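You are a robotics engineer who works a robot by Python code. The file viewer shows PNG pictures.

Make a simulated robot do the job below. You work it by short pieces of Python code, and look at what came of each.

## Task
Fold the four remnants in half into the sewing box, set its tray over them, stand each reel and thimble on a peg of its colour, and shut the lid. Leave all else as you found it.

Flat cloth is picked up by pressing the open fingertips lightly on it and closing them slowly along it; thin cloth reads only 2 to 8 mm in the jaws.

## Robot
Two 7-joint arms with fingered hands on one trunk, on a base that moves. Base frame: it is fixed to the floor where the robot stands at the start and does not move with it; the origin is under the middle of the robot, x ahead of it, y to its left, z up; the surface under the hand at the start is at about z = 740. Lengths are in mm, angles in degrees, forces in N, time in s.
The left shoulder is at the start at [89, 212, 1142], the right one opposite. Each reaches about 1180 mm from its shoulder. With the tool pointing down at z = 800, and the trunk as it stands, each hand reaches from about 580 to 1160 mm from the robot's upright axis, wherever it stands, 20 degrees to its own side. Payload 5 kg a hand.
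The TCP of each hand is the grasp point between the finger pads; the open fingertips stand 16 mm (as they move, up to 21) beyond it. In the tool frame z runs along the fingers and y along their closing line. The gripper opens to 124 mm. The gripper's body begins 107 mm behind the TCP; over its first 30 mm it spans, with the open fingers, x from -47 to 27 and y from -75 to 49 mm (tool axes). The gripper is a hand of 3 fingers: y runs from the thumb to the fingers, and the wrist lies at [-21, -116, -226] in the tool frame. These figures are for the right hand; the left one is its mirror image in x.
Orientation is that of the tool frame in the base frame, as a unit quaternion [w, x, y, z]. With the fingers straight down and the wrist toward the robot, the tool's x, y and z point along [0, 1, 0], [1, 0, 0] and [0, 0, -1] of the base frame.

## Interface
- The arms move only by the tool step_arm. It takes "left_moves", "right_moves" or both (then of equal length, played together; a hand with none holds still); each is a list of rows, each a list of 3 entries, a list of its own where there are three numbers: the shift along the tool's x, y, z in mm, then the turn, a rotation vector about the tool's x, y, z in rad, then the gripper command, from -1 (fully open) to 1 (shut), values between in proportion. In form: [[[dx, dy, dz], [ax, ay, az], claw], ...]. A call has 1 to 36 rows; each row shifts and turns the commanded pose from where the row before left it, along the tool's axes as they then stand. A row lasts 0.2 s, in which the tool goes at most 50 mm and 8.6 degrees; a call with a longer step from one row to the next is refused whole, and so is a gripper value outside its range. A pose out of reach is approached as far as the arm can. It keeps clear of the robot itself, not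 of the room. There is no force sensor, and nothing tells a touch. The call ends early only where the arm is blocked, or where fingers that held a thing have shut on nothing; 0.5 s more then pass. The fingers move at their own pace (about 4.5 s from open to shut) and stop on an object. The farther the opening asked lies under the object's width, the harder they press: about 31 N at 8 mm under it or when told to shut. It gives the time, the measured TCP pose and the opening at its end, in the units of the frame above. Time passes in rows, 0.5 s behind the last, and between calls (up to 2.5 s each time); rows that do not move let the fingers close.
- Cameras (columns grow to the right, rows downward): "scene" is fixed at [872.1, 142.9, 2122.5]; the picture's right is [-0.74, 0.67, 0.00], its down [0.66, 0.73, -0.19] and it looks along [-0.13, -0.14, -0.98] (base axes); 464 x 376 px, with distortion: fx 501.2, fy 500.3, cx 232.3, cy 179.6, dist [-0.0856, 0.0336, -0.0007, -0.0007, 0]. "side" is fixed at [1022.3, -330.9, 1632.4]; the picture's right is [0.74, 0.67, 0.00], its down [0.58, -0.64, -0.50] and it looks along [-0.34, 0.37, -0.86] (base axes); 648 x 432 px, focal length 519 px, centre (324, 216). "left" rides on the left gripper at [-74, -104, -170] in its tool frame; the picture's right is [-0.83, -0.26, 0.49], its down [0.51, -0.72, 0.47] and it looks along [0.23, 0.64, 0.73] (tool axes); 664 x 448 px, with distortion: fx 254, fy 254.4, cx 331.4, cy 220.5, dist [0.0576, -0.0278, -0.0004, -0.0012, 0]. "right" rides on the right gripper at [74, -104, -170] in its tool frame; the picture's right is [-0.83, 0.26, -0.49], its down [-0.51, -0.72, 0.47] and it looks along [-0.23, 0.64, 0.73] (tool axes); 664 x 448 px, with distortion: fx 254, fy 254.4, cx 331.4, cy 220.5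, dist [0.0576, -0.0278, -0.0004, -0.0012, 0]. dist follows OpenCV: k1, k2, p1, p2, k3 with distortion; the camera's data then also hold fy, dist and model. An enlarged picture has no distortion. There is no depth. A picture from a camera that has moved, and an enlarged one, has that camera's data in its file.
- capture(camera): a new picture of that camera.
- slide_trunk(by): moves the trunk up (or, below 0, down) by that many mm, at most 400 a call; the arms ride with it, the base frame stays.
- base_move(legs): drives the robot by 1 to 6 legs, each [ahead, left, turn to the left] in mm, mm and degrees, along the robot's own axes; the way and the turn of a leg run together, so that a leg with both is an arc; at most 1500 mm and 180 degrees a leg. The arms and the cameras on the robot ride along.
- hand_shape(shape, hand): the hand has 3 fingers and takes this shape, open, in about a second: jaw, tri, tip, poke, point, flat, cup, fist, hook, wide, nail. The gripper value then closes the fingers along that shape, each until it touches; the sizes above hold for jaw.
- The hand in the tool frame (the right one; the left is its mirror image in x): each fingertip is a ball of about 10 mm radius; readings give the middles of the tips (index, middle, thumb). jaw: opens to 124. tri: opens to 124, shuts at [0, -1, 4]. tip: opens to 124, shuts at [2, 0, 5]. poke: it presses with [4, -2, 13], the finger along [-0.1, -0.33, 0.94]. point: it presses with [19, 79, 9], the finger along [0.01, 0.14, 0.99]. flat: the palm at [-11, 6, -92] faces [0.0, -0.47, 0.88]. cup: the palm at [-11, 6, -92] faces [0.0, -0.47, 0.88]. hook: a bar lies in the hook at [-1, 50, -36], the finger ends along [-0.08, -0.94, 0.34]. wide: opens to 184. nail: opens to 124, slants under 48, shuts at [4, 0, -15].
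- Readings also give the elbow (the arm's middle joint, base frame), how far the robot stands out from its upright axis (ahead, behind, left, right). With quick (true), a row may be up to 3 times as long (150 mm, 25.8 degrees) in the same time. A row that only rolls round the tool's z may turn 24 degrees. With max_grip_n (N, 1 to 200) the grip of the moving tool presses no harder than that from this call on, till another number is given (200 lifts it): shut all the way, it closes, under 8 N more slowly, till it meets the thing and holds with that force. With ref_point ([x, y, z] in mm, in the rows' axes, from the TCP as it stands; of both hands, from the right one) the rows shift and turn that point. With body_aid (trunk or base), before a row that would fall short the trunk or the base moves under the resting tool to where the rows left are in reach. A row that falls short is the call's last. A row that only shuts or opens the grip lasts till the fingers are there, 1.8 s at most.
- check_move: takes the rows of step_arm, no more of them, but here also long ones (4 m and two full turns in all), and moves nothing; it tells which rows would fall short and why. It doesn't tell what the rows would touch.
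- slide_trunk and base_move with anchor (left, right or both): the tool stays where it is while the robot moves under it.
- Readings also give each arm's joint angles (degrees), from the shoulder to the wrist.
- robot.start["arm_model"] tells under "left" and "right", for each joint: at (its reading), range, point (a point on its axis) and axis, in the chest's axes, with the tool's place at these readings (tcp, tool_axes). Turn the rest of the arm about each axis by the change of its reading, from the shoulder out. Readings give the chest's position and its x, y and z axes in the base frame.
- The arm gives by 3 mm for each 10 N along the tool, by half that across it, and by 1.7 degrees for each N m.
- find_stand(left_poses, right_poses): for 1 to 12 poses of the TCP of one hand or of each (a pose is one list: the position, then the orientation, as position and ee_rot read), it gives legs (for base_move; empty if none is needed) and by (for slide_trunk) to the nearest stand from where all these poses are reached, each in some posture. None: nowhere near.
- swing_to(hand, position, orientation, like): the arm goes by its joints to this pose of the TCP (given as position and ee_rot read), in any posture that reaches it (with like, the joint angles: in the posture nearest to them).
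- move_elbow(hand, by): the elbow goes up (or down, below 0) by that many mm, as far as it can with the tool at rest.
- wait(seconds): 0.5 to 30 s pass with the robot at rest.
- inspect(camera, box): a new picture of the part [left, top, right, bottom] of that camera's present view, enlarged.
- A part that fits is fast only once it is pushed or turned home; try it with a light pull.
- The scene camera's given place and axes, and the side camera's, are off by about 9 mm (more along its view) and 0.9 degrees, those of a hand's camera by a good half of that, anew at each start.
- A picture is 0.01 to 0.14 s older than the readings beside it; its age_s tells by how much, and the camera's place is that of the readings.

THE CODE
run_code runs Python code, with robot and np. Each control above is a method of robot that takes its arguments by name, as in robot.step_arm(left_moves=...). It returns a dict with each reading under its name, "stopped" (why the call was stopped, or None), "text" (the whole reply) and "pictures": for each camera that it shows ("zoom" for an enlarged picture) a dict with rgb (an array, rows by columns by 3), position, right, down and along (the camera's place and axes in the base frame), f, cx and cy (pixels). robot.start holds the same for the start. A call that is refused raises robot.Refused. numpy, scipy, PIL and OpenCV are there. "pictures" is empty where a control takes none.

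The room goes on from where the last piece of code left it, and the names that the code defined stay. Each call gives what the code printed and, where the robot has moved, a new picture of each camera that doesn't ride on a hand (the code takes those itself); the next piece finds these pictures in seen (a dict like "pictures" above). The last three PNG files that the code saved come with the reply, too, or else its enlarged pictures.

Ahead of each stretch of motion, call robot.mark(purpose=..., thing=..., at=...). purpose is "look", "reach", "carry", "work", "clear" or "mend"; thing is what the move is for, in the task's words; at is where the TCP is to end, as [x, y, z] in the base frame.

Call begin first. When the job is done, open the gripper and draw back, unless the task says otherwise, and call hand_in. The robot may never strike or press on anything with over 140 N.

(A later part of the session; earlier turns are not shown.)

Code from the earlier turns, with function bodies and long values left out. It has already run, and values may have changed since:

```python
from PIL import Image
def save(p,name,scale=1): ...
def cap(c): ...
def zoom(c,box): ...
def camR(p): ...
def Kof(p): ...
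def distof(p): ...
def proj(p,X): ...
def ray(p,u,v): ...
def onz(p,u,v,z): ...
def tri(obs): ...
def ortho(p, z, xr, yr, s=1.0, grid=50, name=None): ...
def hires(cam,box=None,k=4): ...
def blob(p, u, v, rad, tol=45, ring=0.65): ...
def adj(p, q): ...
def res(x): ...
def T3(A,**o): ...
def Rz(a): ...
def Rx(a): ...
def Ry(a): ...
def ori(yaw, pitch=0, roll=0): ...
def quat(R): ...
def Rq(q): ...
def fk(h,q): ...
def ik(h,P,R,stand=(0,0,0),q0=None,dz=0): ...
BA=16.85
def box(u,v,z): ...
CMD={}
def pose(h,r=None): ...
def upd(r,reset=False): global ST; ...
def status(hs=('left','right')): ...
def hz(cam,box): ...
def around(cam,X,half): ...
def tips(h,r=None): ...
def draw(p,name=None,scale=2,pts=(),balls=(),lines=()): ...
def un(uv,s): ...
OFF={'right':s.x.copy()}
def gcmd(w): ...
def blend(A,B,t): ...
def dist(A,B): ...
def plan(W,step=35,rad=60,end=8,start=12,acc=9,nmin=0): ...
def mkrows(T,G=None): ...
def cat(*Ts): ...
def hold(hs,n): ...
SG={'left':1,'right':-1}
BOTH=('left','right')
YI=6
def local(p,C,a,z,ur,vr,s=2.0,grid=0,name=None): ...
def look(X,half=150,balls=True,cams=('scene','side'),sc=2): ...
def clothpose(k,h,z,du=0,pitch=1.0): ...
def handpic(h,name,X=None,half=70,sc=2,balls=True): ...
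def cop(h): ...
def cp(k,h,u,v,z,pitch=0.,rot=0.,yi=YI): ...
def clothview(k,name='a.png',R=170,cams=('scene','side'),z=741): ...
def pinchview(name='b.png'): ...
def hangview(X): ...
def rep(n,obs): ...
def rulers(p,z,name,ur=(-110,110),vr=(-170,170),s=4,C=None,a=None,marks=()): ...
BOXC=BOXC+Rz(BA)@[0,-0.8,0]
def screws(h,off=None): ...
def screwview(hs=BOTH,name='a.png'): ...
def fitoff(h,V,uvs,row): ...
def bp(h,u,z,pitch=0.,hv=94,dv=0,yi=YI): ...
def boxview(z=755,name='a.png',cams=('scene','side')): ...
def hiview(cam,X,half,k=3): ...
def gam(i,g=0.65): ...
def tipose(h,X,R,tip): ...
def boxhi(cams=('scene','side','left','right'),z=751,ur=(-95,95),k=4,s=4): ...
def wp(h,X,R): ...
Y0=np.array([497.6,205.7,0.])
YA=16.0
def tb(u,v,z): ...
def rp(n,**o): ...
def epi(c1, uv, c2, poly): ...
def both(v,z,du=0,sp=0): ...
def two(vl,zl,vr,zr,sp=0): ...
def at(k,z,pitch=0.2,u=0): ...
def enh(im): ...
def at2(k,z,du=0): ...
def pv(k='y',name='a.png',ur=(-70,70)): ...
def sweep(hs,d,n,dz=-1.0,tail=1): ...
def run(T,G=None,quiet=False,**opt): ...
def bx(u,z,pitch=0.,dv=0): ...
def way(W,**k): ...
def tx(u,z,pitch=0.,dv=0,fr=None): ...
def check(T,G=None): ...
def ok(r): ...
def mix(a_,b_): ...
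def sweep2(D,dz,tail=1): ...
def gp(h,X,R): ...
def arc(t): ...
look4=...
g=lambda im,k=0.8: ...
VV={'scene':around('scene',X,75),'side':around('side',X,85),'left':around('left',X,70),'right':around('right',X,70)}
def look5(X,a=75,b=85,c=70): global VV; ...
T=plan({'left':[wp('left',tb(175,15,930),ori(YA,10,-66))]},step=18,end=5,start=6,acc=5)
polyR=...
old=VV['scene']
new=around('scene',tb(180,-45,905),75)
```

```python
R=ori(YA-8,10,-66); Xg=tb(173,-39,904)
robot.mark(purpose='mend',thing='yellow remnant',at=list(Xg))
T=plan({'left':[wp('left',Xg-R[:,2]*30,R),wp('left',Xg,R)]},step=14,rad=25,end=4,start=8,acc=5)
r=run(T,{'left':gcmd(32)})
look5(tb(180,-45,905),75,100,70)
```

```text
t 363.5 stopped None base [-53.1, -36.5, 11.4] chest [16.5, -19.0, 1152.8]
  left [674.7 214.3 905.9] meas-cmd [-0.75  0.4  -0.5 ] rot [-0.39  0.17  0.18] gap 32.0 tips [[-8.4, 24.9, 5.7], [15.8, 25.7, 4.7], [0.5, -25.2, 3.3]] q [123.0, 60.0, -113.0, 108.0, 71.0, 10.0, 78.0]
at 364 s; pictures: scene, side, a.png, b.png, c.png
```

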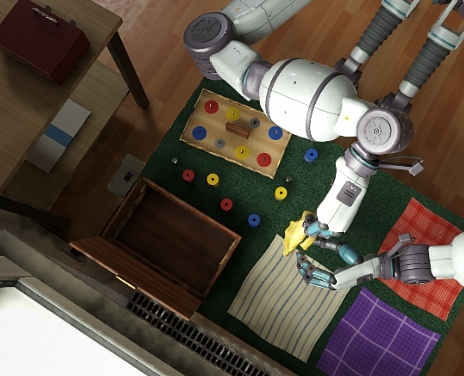

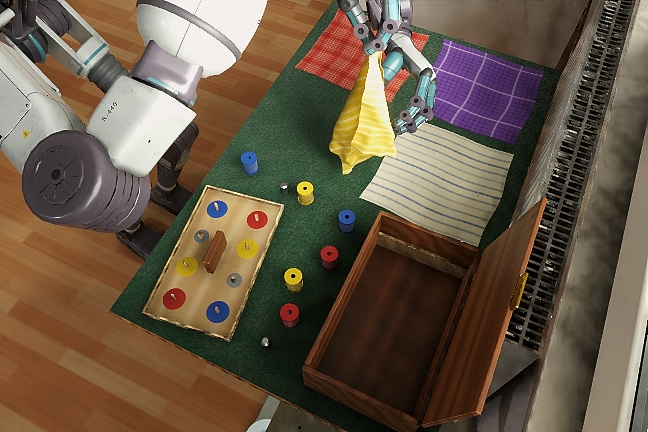

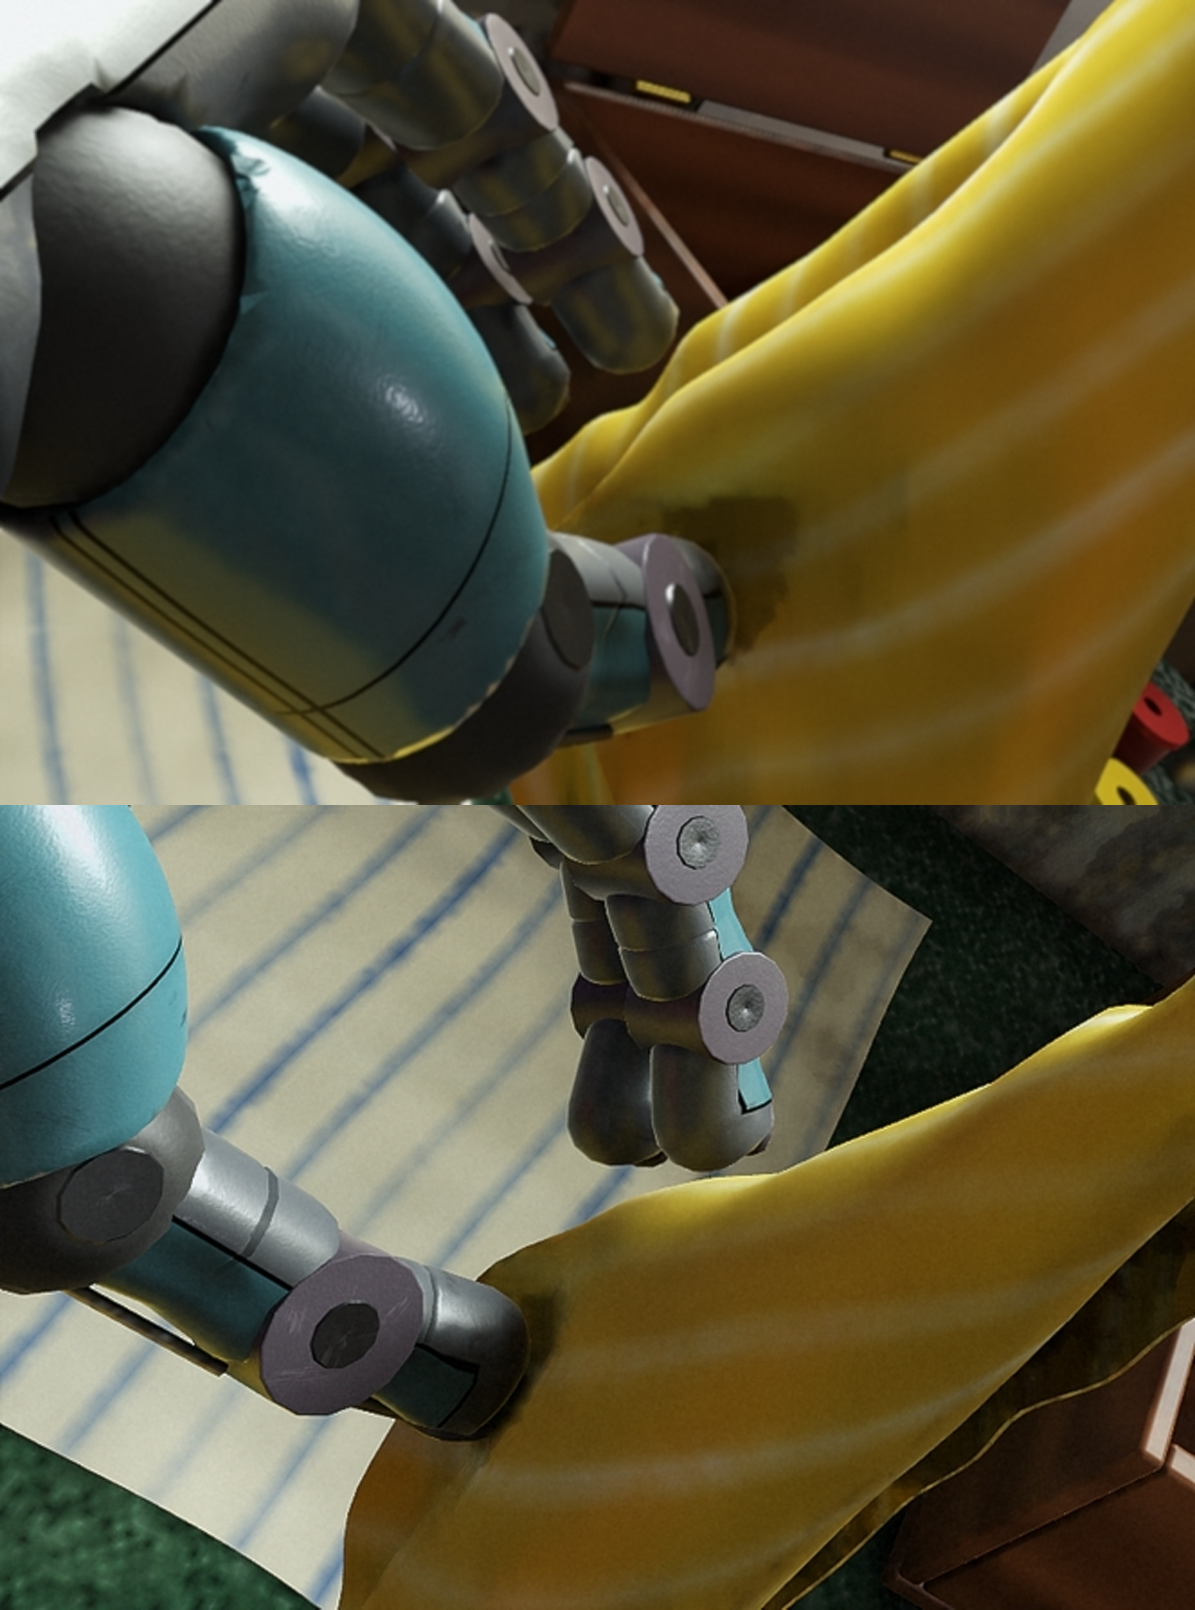

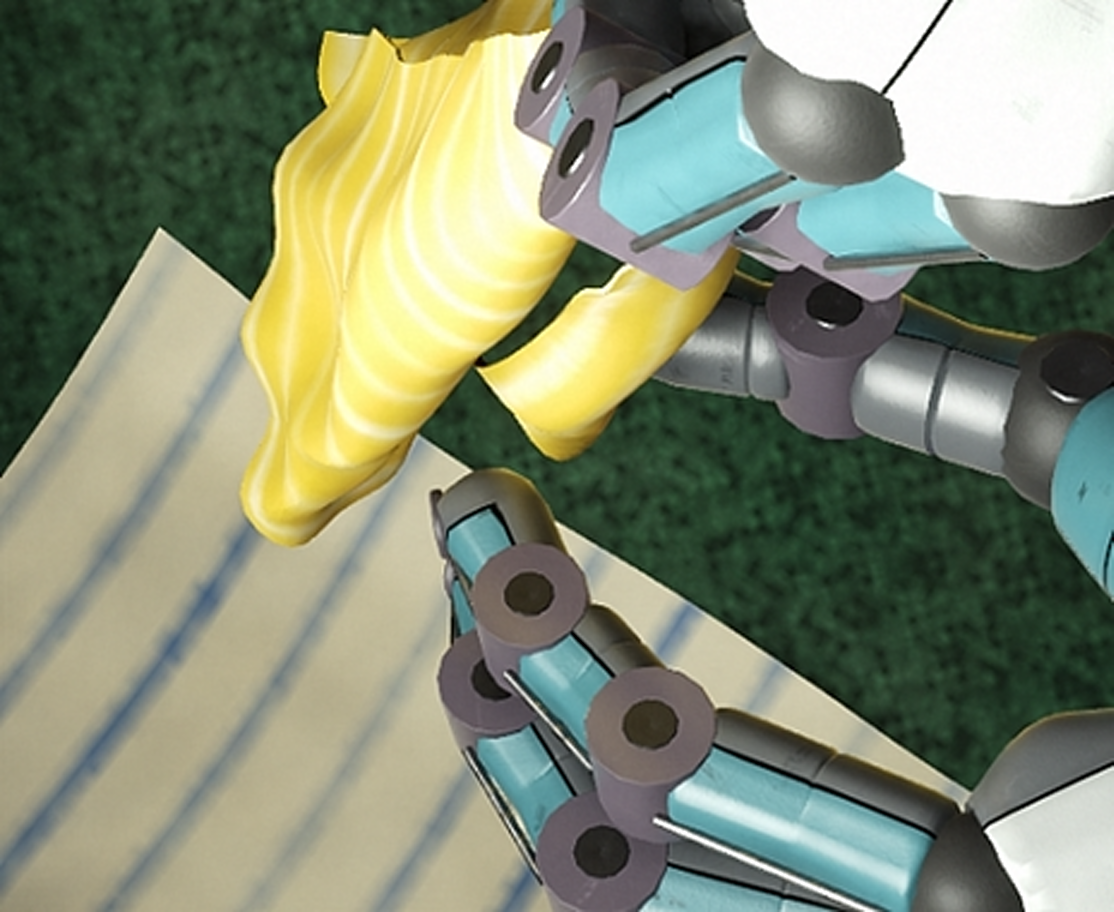

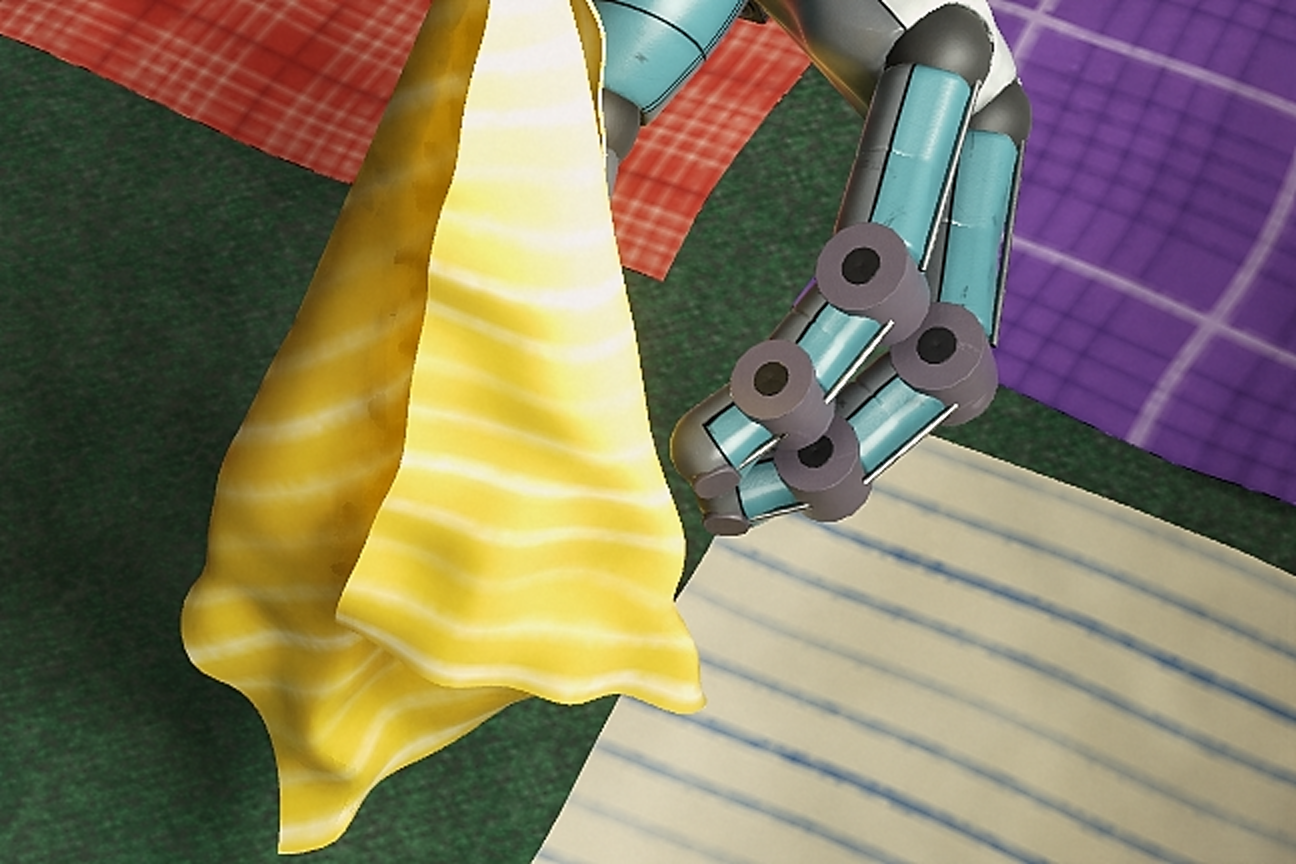

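```python
P,R=CMD['left']; d=Rz(YA)@np.array([-2,-4.5,0])
r=run({'left':[(P+d*0.6,R),(P+d,R),(P+d,R),(P+d,R)]},{'left':1})
look5(tb(180,-45,905),75,100,70)
```

```text
t 365.7 stopped None base [-53.1, -36.5, 11.4] chest [16.6, -18.8, 1152.9]
  left [674.5 210.1 906.2] meas-cmd [-0.27  1.08 -0.2 ] rot [-0.39  0.17  0.18] gap 6.0 tips [[-7.9, 9.9, 4.7], [16.3, 9.9, 4.9], [0.5, -16.7, 3.3]] q [122.0, 60.0, -112.0, 108.0, 72.0, 9.0, 76.0]
at 366 s; pictures: scene, side, a.png, b.png, c.png
```

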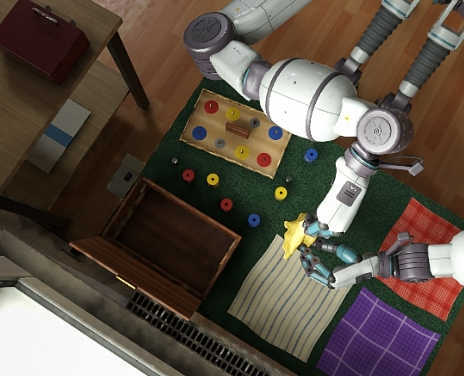

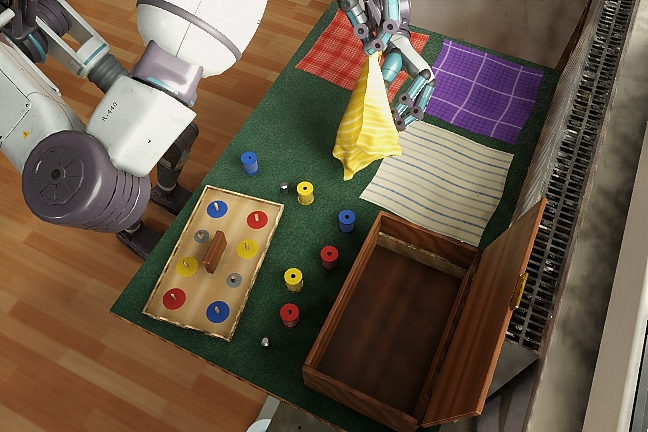

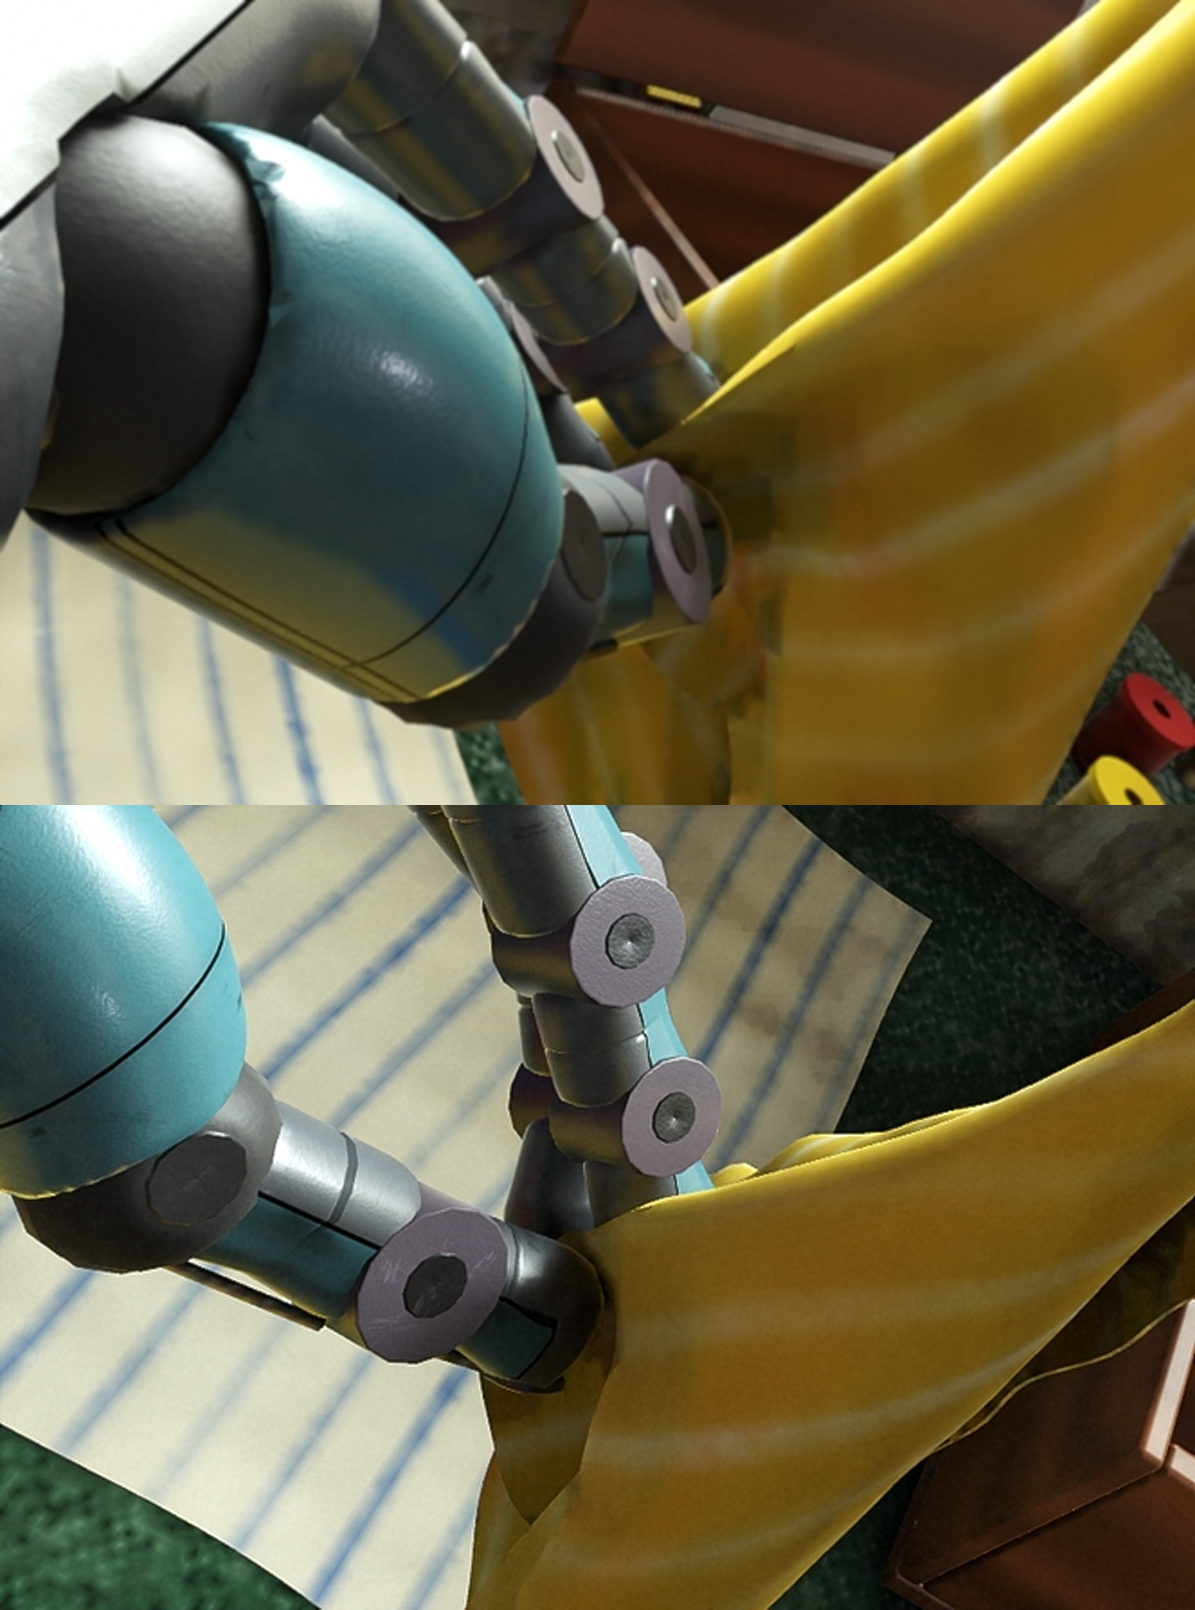

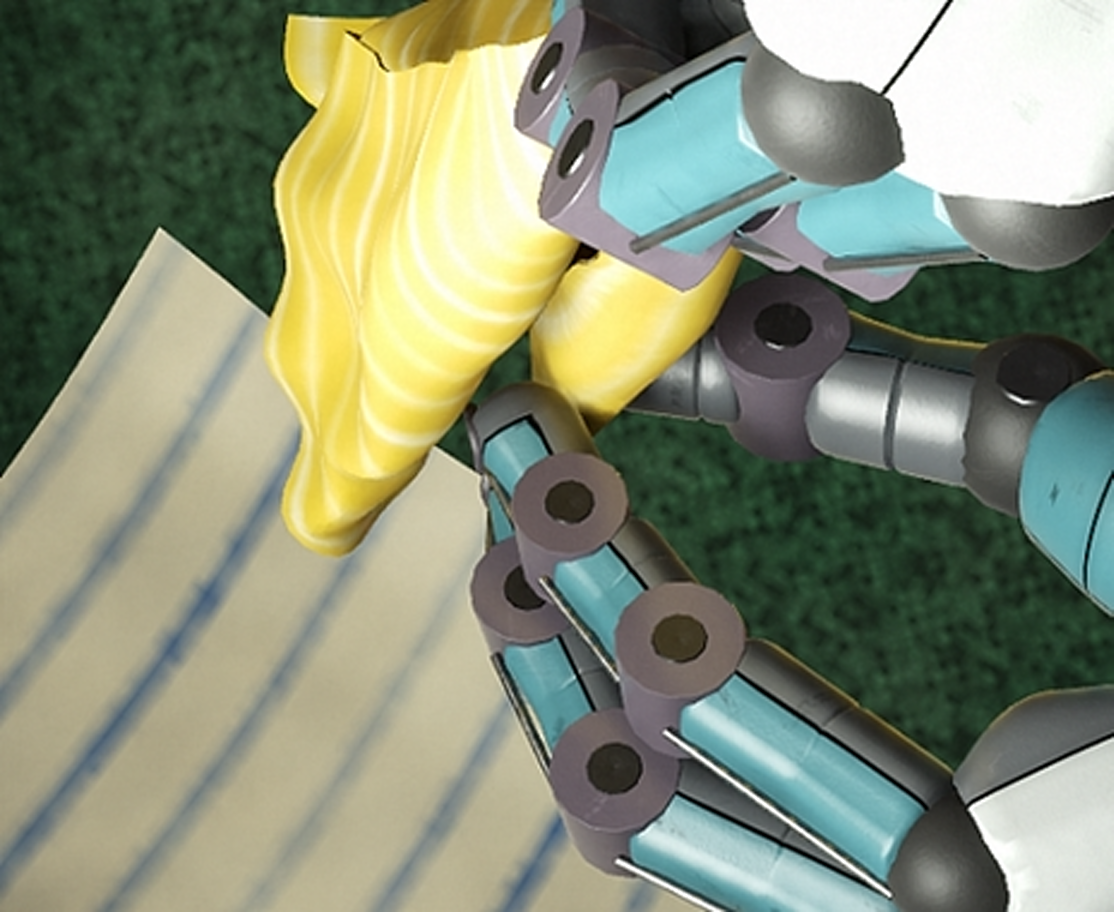

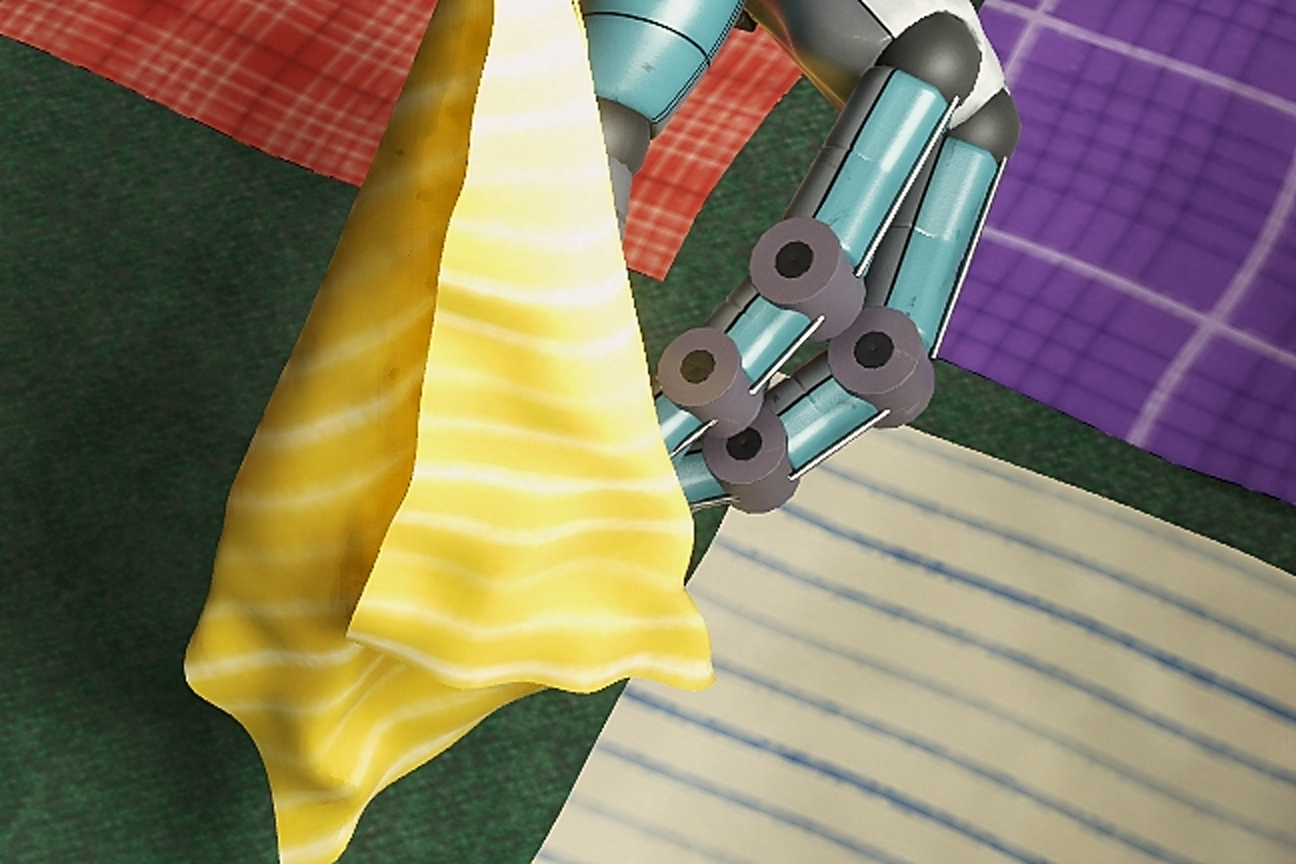

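```python
r=run(hold(['left'],1),{'left':1})
GO={'left':(-3,110),'right':(-2,-78)}
Wend=tx(160,1040,14)
robot.mark(purpose='mend',thing='yellow remnant',at=list(Wend['left'][0]))
W=[{'left':wp('left',tb(168,10,925),ori(YA-8,10,-55)),'right':wp('right',tb(143,-75,1090),ori(YA+6,16,-10))},
   {'left':wp('left',tb(164,80,975),ori(YA-8,12,-28)),'right':wp('right',tb(152,-76,1065),ori(YA+6,15,-5))},Wend]
T=way(W,step=22,rad=50,end=6,start=5,acc=4)
print([round(float(np.linalg.norm(a[0]+OFF['left']-b[0]-OFF['right']))) for a,b in zip(T['left'],T['right'])])
if ok(check(T)):
    r=run(T,{'left':1,'right':1})
    look4(tb(160,15,950),190)
```

```text
t 368.2 stopped None base [-53.1, -36.5, 11.4] chest [16.6, -18.8, 1152.9]
  left [674.4 210.1 906.4] meas-cmd [-0.37  1.08  0.  ] rot [-0.31  0.16  0.01] gap 0.0 tips [[-8.2, 2.3, 5.1], [17.8, -0.4, 4.5], [0.2, -13.1, 3.7]] q [122.0, 60.0, -112.0, 108.0, 72.0, 9.0, 77.0]
[200, 197, 193, 190, 186, 183, 180, 177, 176, 176, 177, 177, 177, 177, 177, 177, 179, 180, 182, 184, 185, 187, 187]
23 rows: every row is in reach

t 373.3 stopped None base [-53.1, -36.5, 11.4] chest [16.7, -19.4, 1154.3]
  left [ 625.   353.9 1042.9] meas-cmd [ 0.25 -0.15 -0.23] rot [-0.17  0.21 -0.13] gap 0.0 tips [[-9.6, 3.5, 5.1], [16.8, -0.1, 3.5], [0.3, -11.8, 3.8]] q [149.0, 64.0, -108.0, 123.0, 56.0, -63.0, 68.0]
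  right [ 677.8  180.5 1041.4] meas-cmd [ 2.9  -0.35 -0.68] rot [0.02 0.27 0.19] gap 0.0 tips [[8.5, 7.7, 5.7], [-14.6, -4.0, 2.3], [0.1, -5.3, 2.0]] q [106.0, 23.0, -59.0, 113.0, 36.0, -96.0, 58.0]
at 373 s; pictures: scene, side, a.png, b.png, c.png
```

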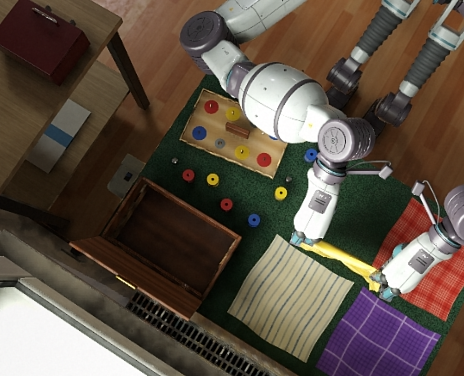

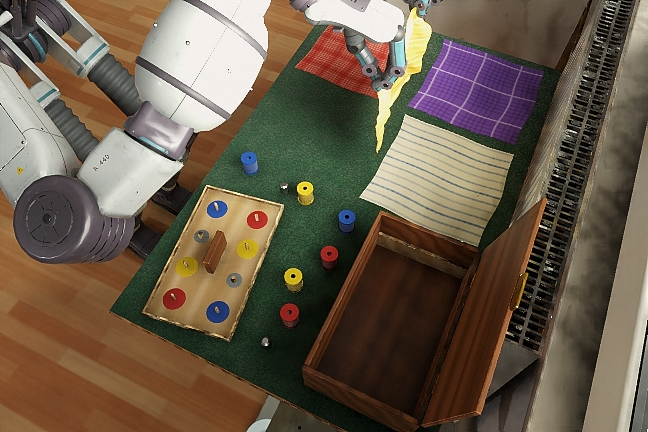

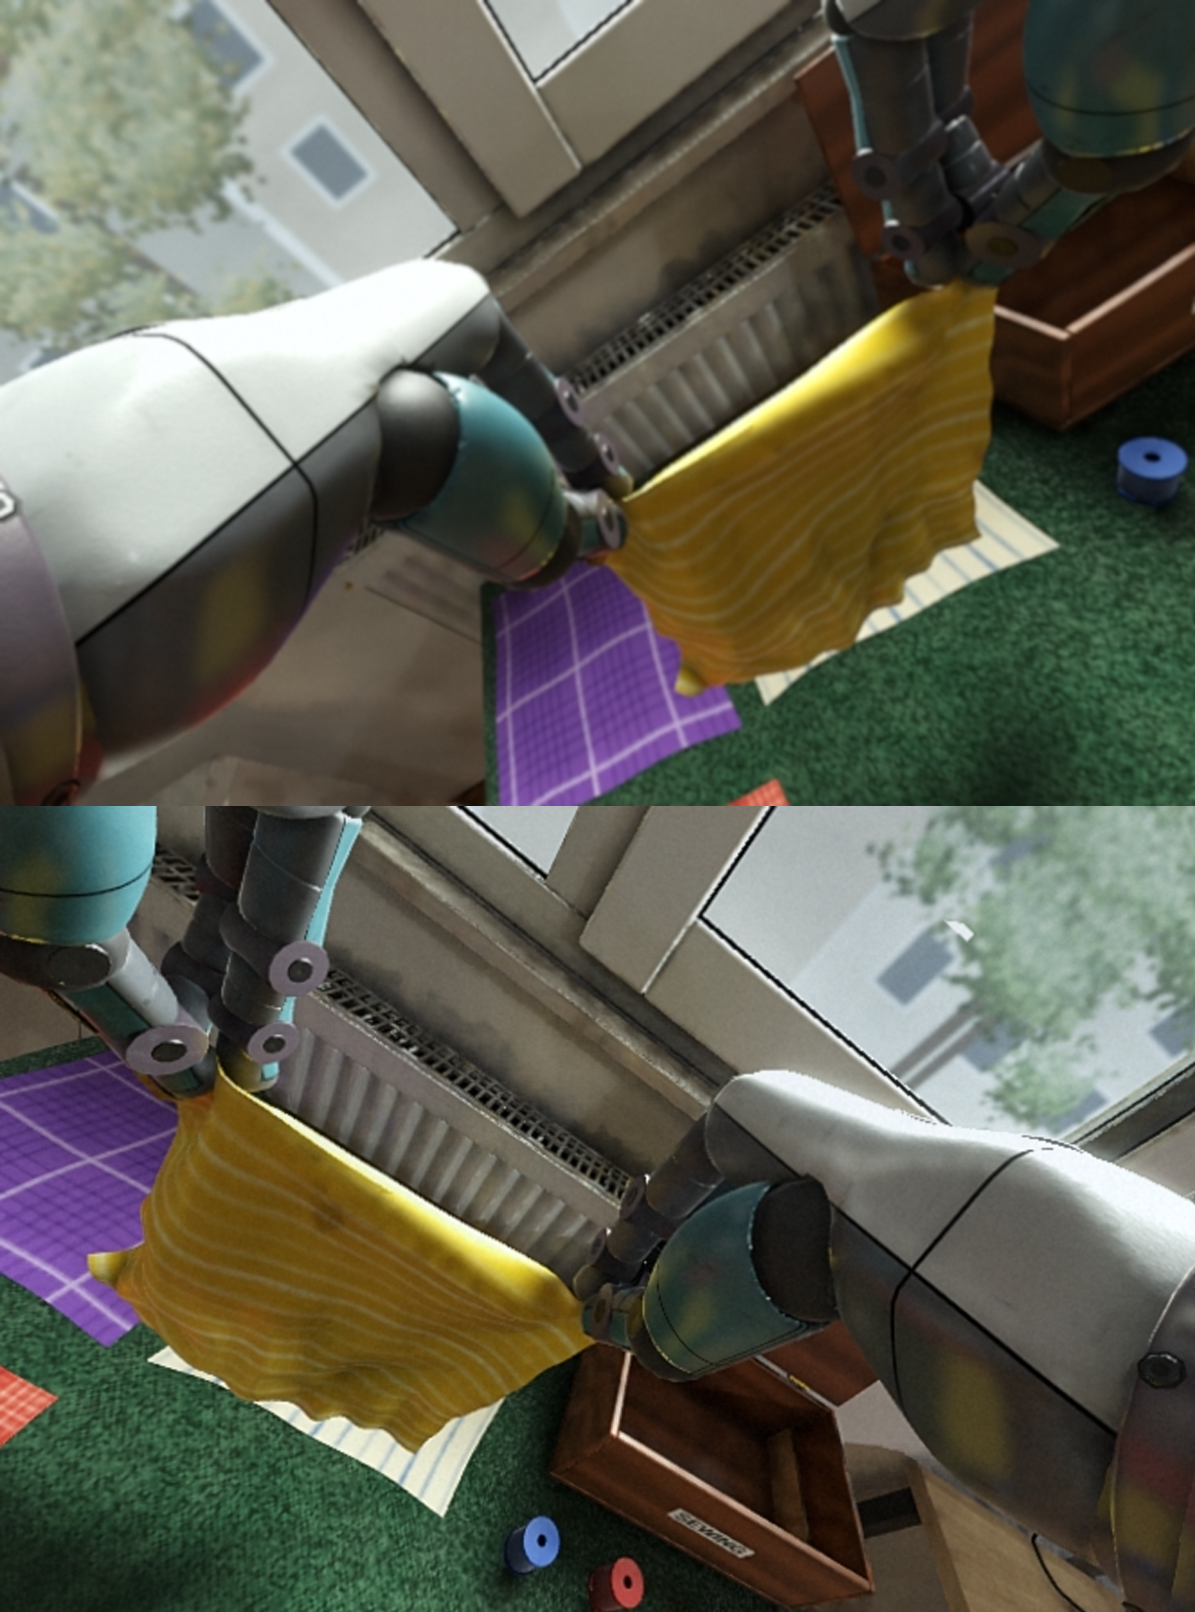

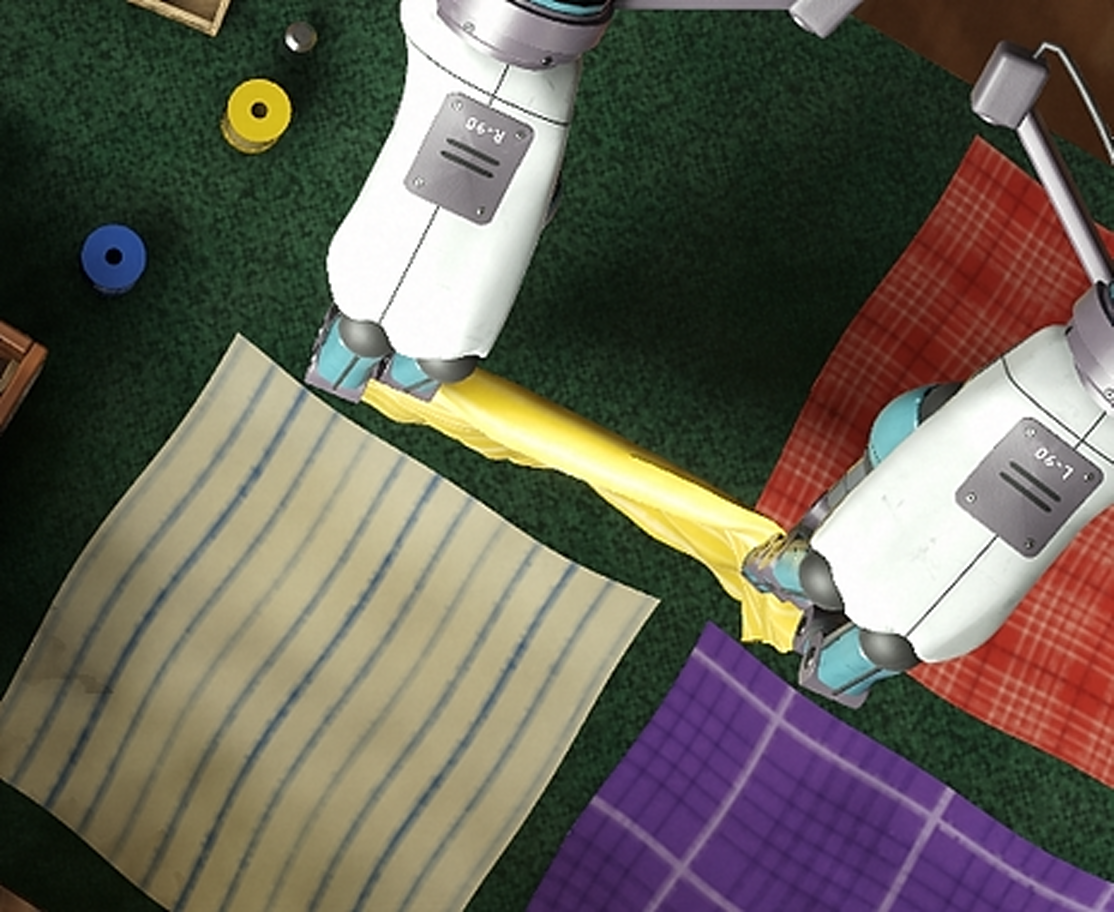

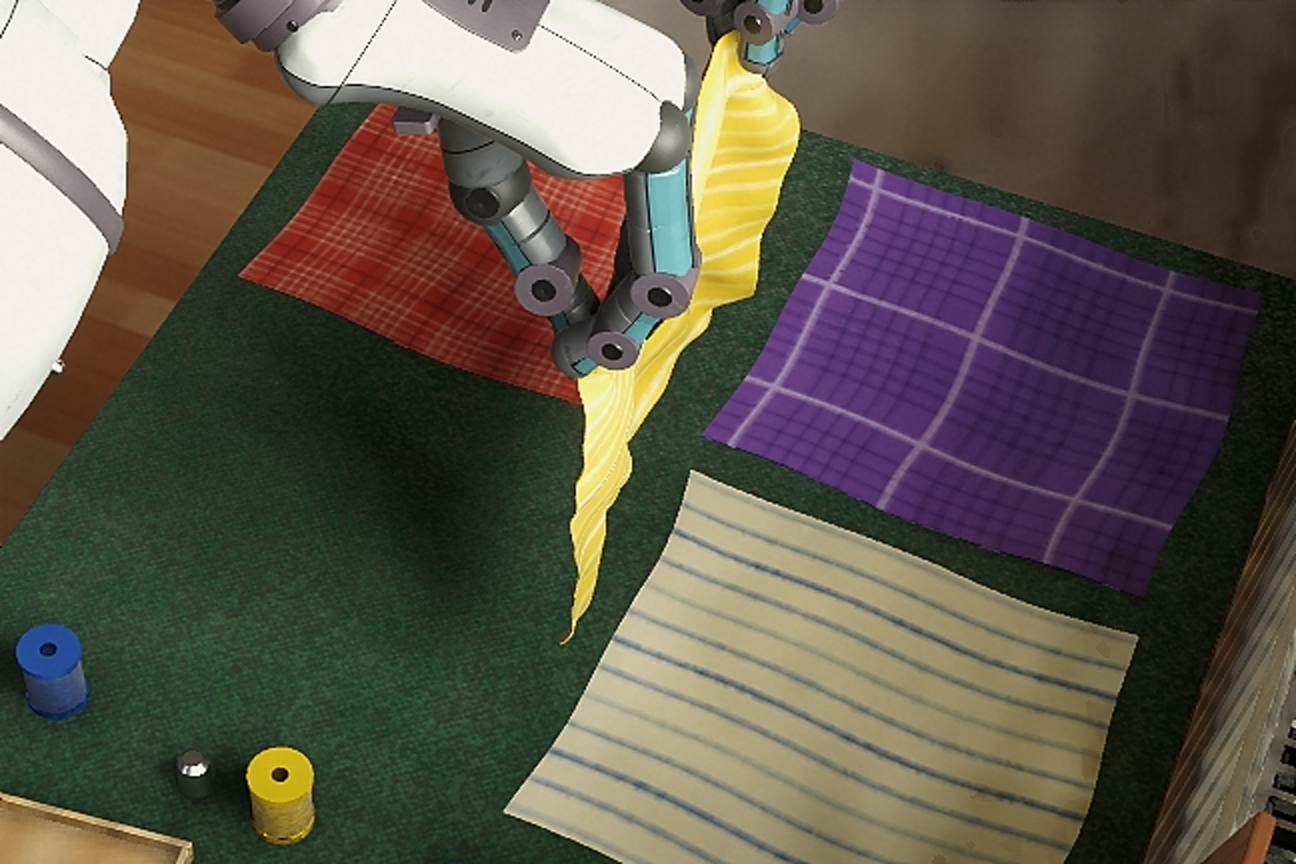

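```python
_=rp('bottom right',left=un((980,537),1.8),right=un((415,1452-806),1.8),side=un((563,645),2))
_=rp('bottom left',left=un((678,688),1.8),right=un((88,1255-806),1.8))
_=rp('bottom left',side=un((755,295),2),right=un((88,1255-806),1.8))
_=rp('mid',left=un((858,642),1.8),right=un((250,1400-806),1.8))
for h in BOTH: print(h,Rz(YA).T@(np.array(tips(h))-Y0).T)
VV={'left':around('left',tb(160,-60,1030),45),'right':around('right',tb(160,100,1030),50),'scene':around('scene',tb(160,15,1000),130),'side':around('side',tb(160,15,1000),130)}
Image.fromarray(np.vstack([draw(VV[h],None,1.8) for h in BOTH])).save('a.png'); _=draw(VV['scene'],'b.png',2.4); _=draw(VV['side'],'c.png',2)
```

```text
bottom right [165.   -61.03 812.94] [1.79 2.72 1.6 ]
bottom left [156.69 160.92 857.62] [0.94 0.94]
bottom left [167.19 173.2  835.52] [0.09 0.09]
mid [143.35  45.99 822.72] [1.9 1.9]
left [[ 166.87  165.84  152.85]
 [  97.3   123.96  108.75]
 [1038.8  1039.44 1036.4 ]]
right [[ 174.14  164.53  161.62]
 [ -64.48  -88.76  -74.29]
 [1037.71 1038.18 1038.2 ]]
at 376 s; pictures: a.png, b.png, c.png
```

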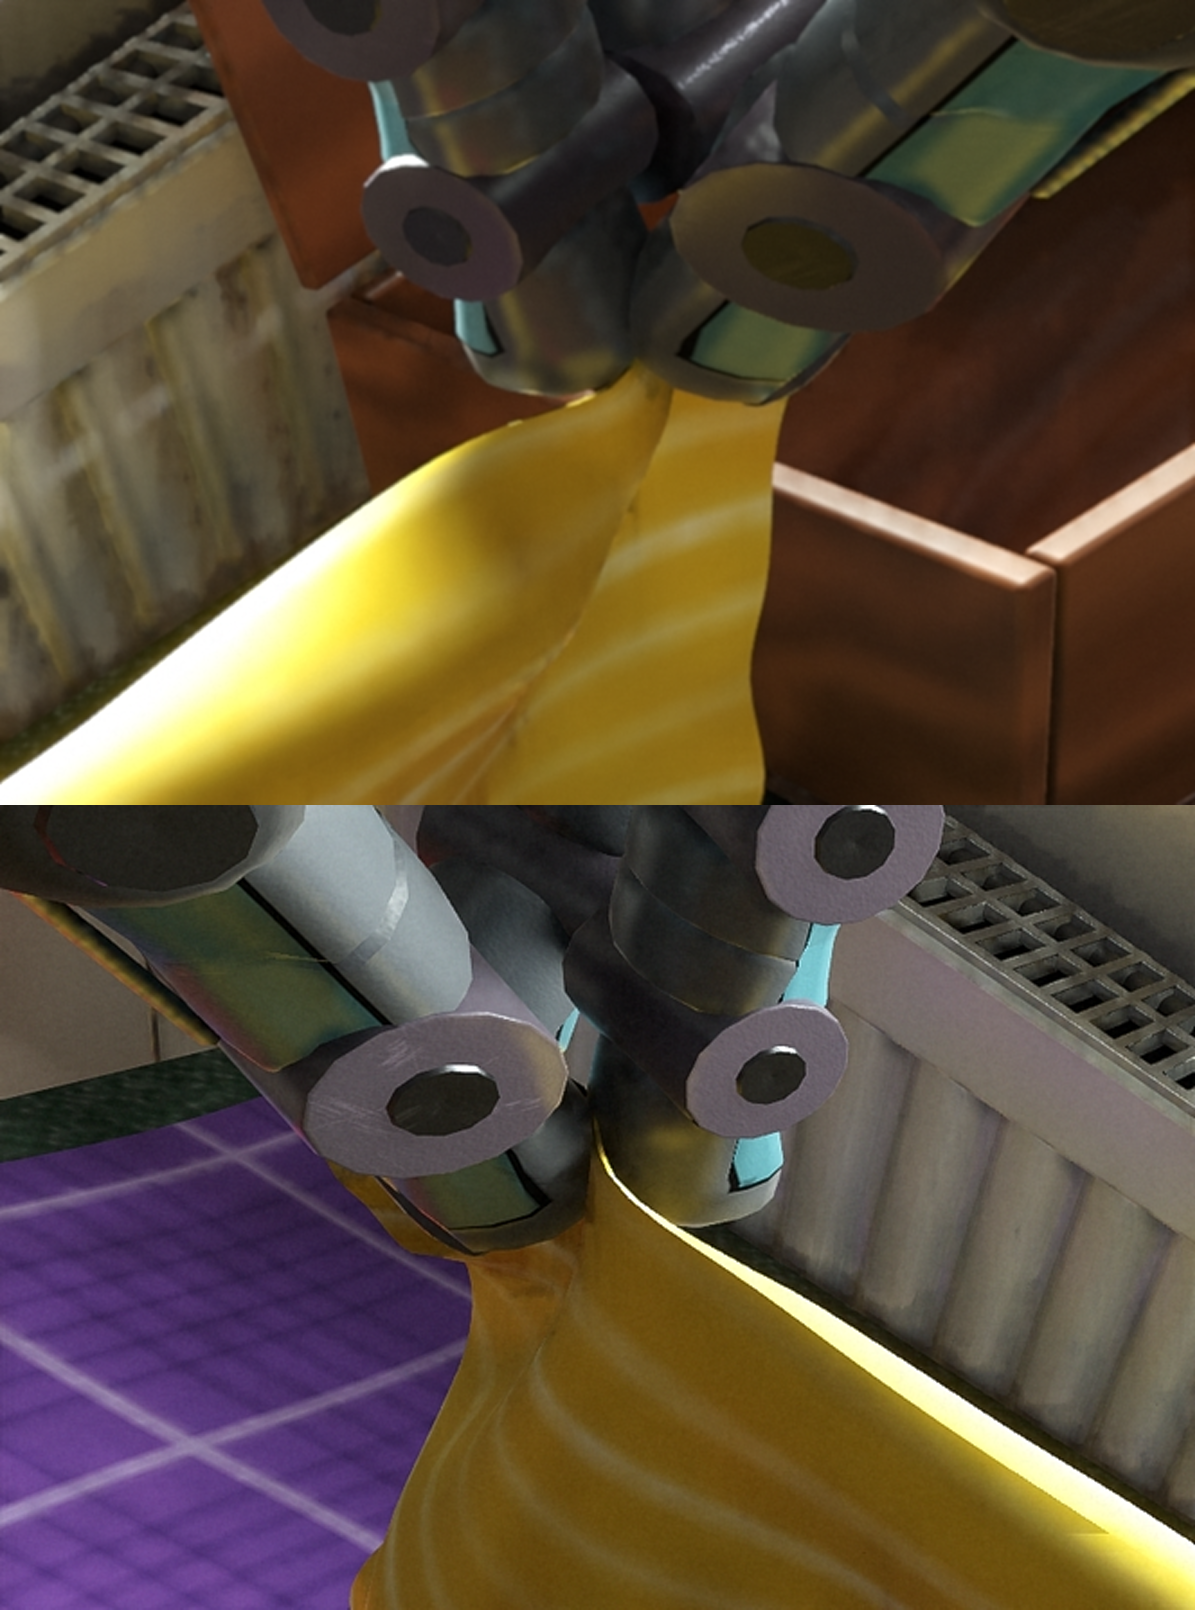

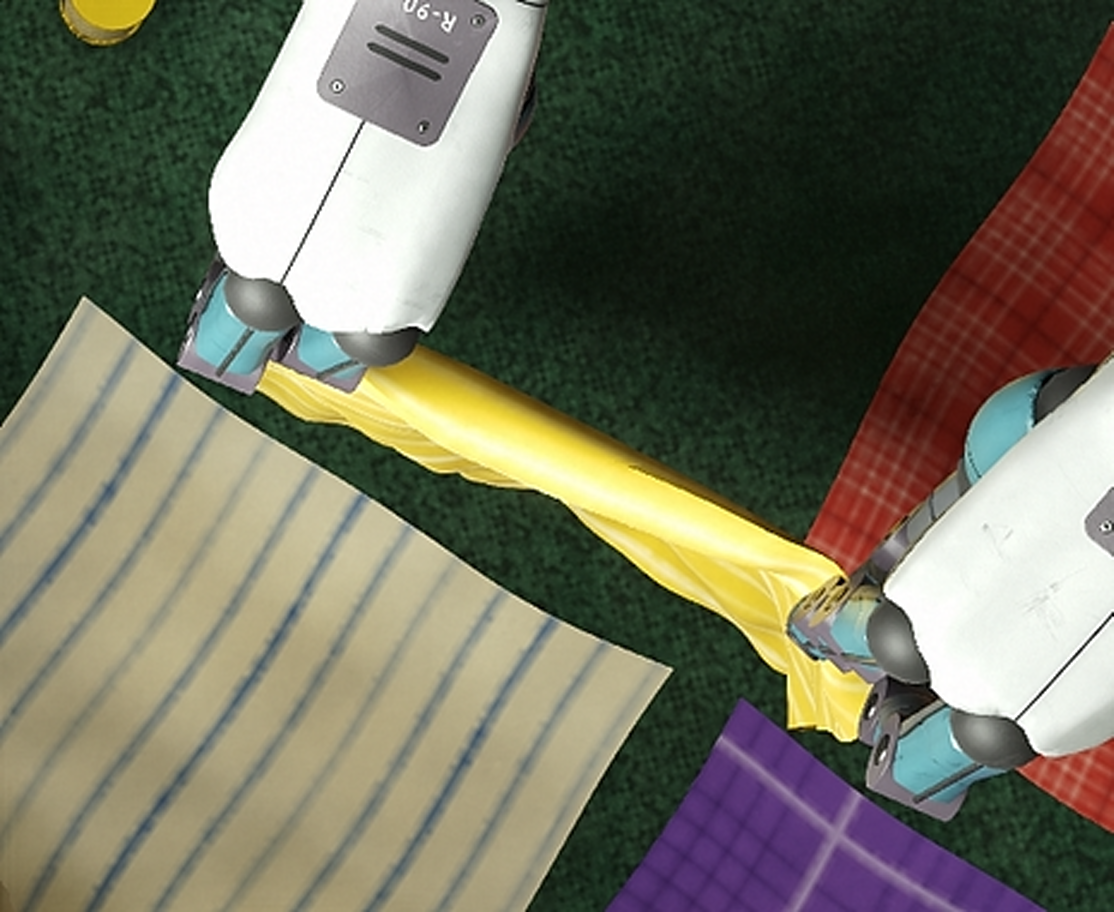

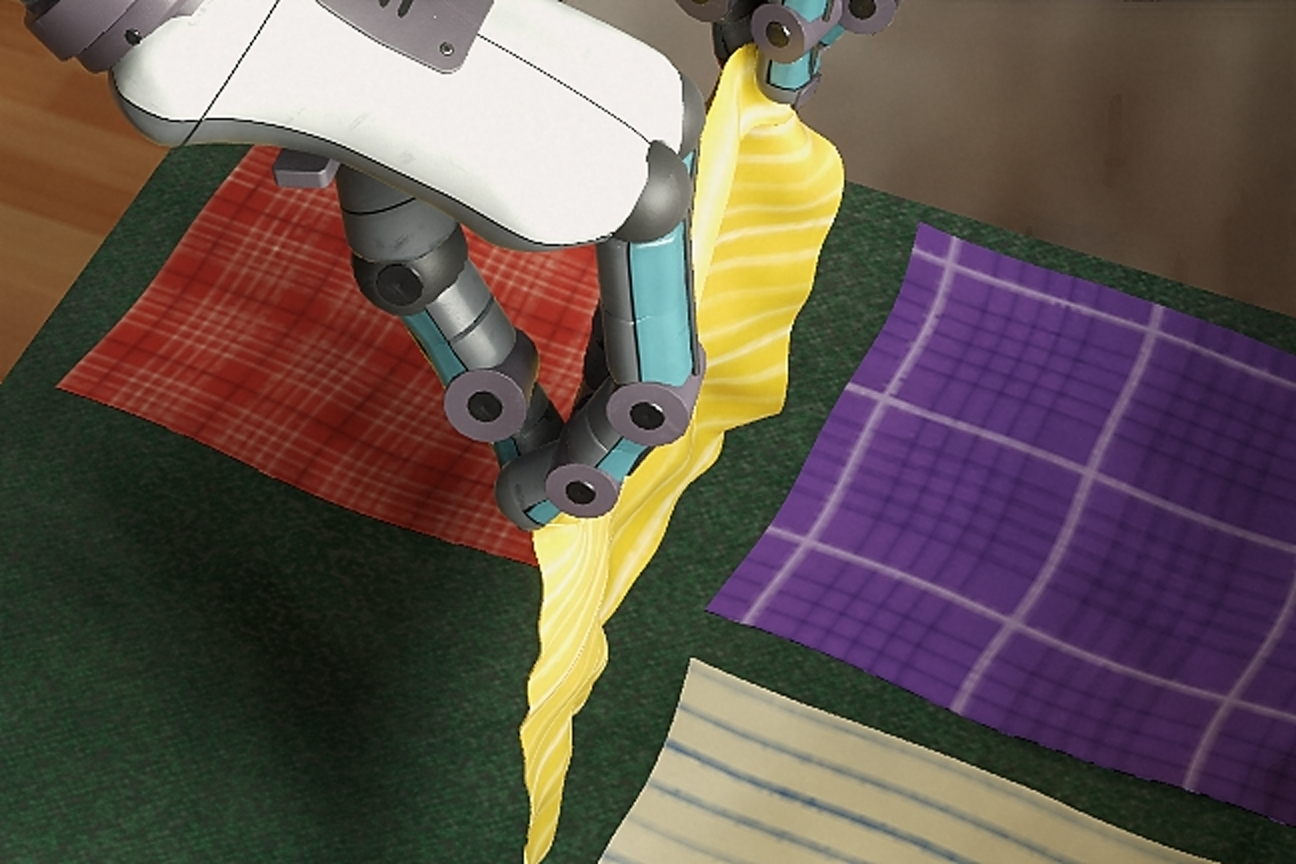

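```python
def bh(h,u,v,z,pitch=0.,roll=0.,yi=YI):
    R=ori(BA-SG[h]*yi,pitch,roll); return (box(u,v,z)-OFF[h]-R[:,1]*GO[h][0],R)
def inbox(X): q=Rz(BA).T@(np.array(X,float)-np.r_[BOXC[:2],0]); return q
GO={'left':(-4,80),'right':(1,-107)}
ROLL={'left':0,'right':-6}
def b2(l,r): return {'left':bh('left',l[0],GO['left'][1],l[1],l[2],ROLL['left']),'right':bh('right',r[0],GO['right'][1],r[1],r[2],ROLL['right'])}
print({h:inbox(CMD[h][0]+OFF[h]) for h in BOTH})
def sh(W,du=0,dv=0,dz=0): return {h:(W[h][0]+Rz(BA)@[du,dv,dz],W[h][1]) for h in W}
top=b2((20,1080,15),(20,1098,15))
W=[sh(top,-150,230,-2),top,b2((52,1010,15),(52,1028,15)),b2((54,968,15),(54,986,15))]
T=way(W,step=30,rad=[120,50,20],end=5,start=4,acc=3.5)
robot.mark(purpose='carry',thing='yellow remnant',at=list(W[-1]['right'][0]))
if ok(check(T)):
    r=run(T,{'left':1,'right':1})
    look4(box(40,0,850),200)
```

```text
{'left': array([-155.51,  456.31, 1040.73]), 'right': array([-159.26,  268.85, 1040.48])}
27 rows: every row is in reach

t 382.1 stopped None base [-53.0, -36.5, 11.4] chest [17.5, -18.9, 1151.5]
  left [938.5  54.7 970.9] meas-cmd [ 0.36 -0.65 -0.54] rot [-0.12  0.13 -0.06] gap 0.0 tips [[-9.6, 3.5, 5.1], [16.8, -0.1, 3.5], [0.3, -11.8, 3.8]] q [135.0, 10.0, -107.0, 71.0, 55.0, -58.0, 77.0]
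  right [ 989.7 -117.8  985.4] meas-cmd [ 2.64 -0.38 -1.94] rot [-0.16  0.15 -0.01] gap 0.0 tips [[8.5, 7.7, 5.7], [-14.6, -4.0, 2.3], [0.1, -5.3, 2.0]] q [103.0, 40.0, -51.0, 78.0, 48.0, -63.0, 18.0]
at 382 s; pictures: scene, side, a.png, b.png, c.png
```

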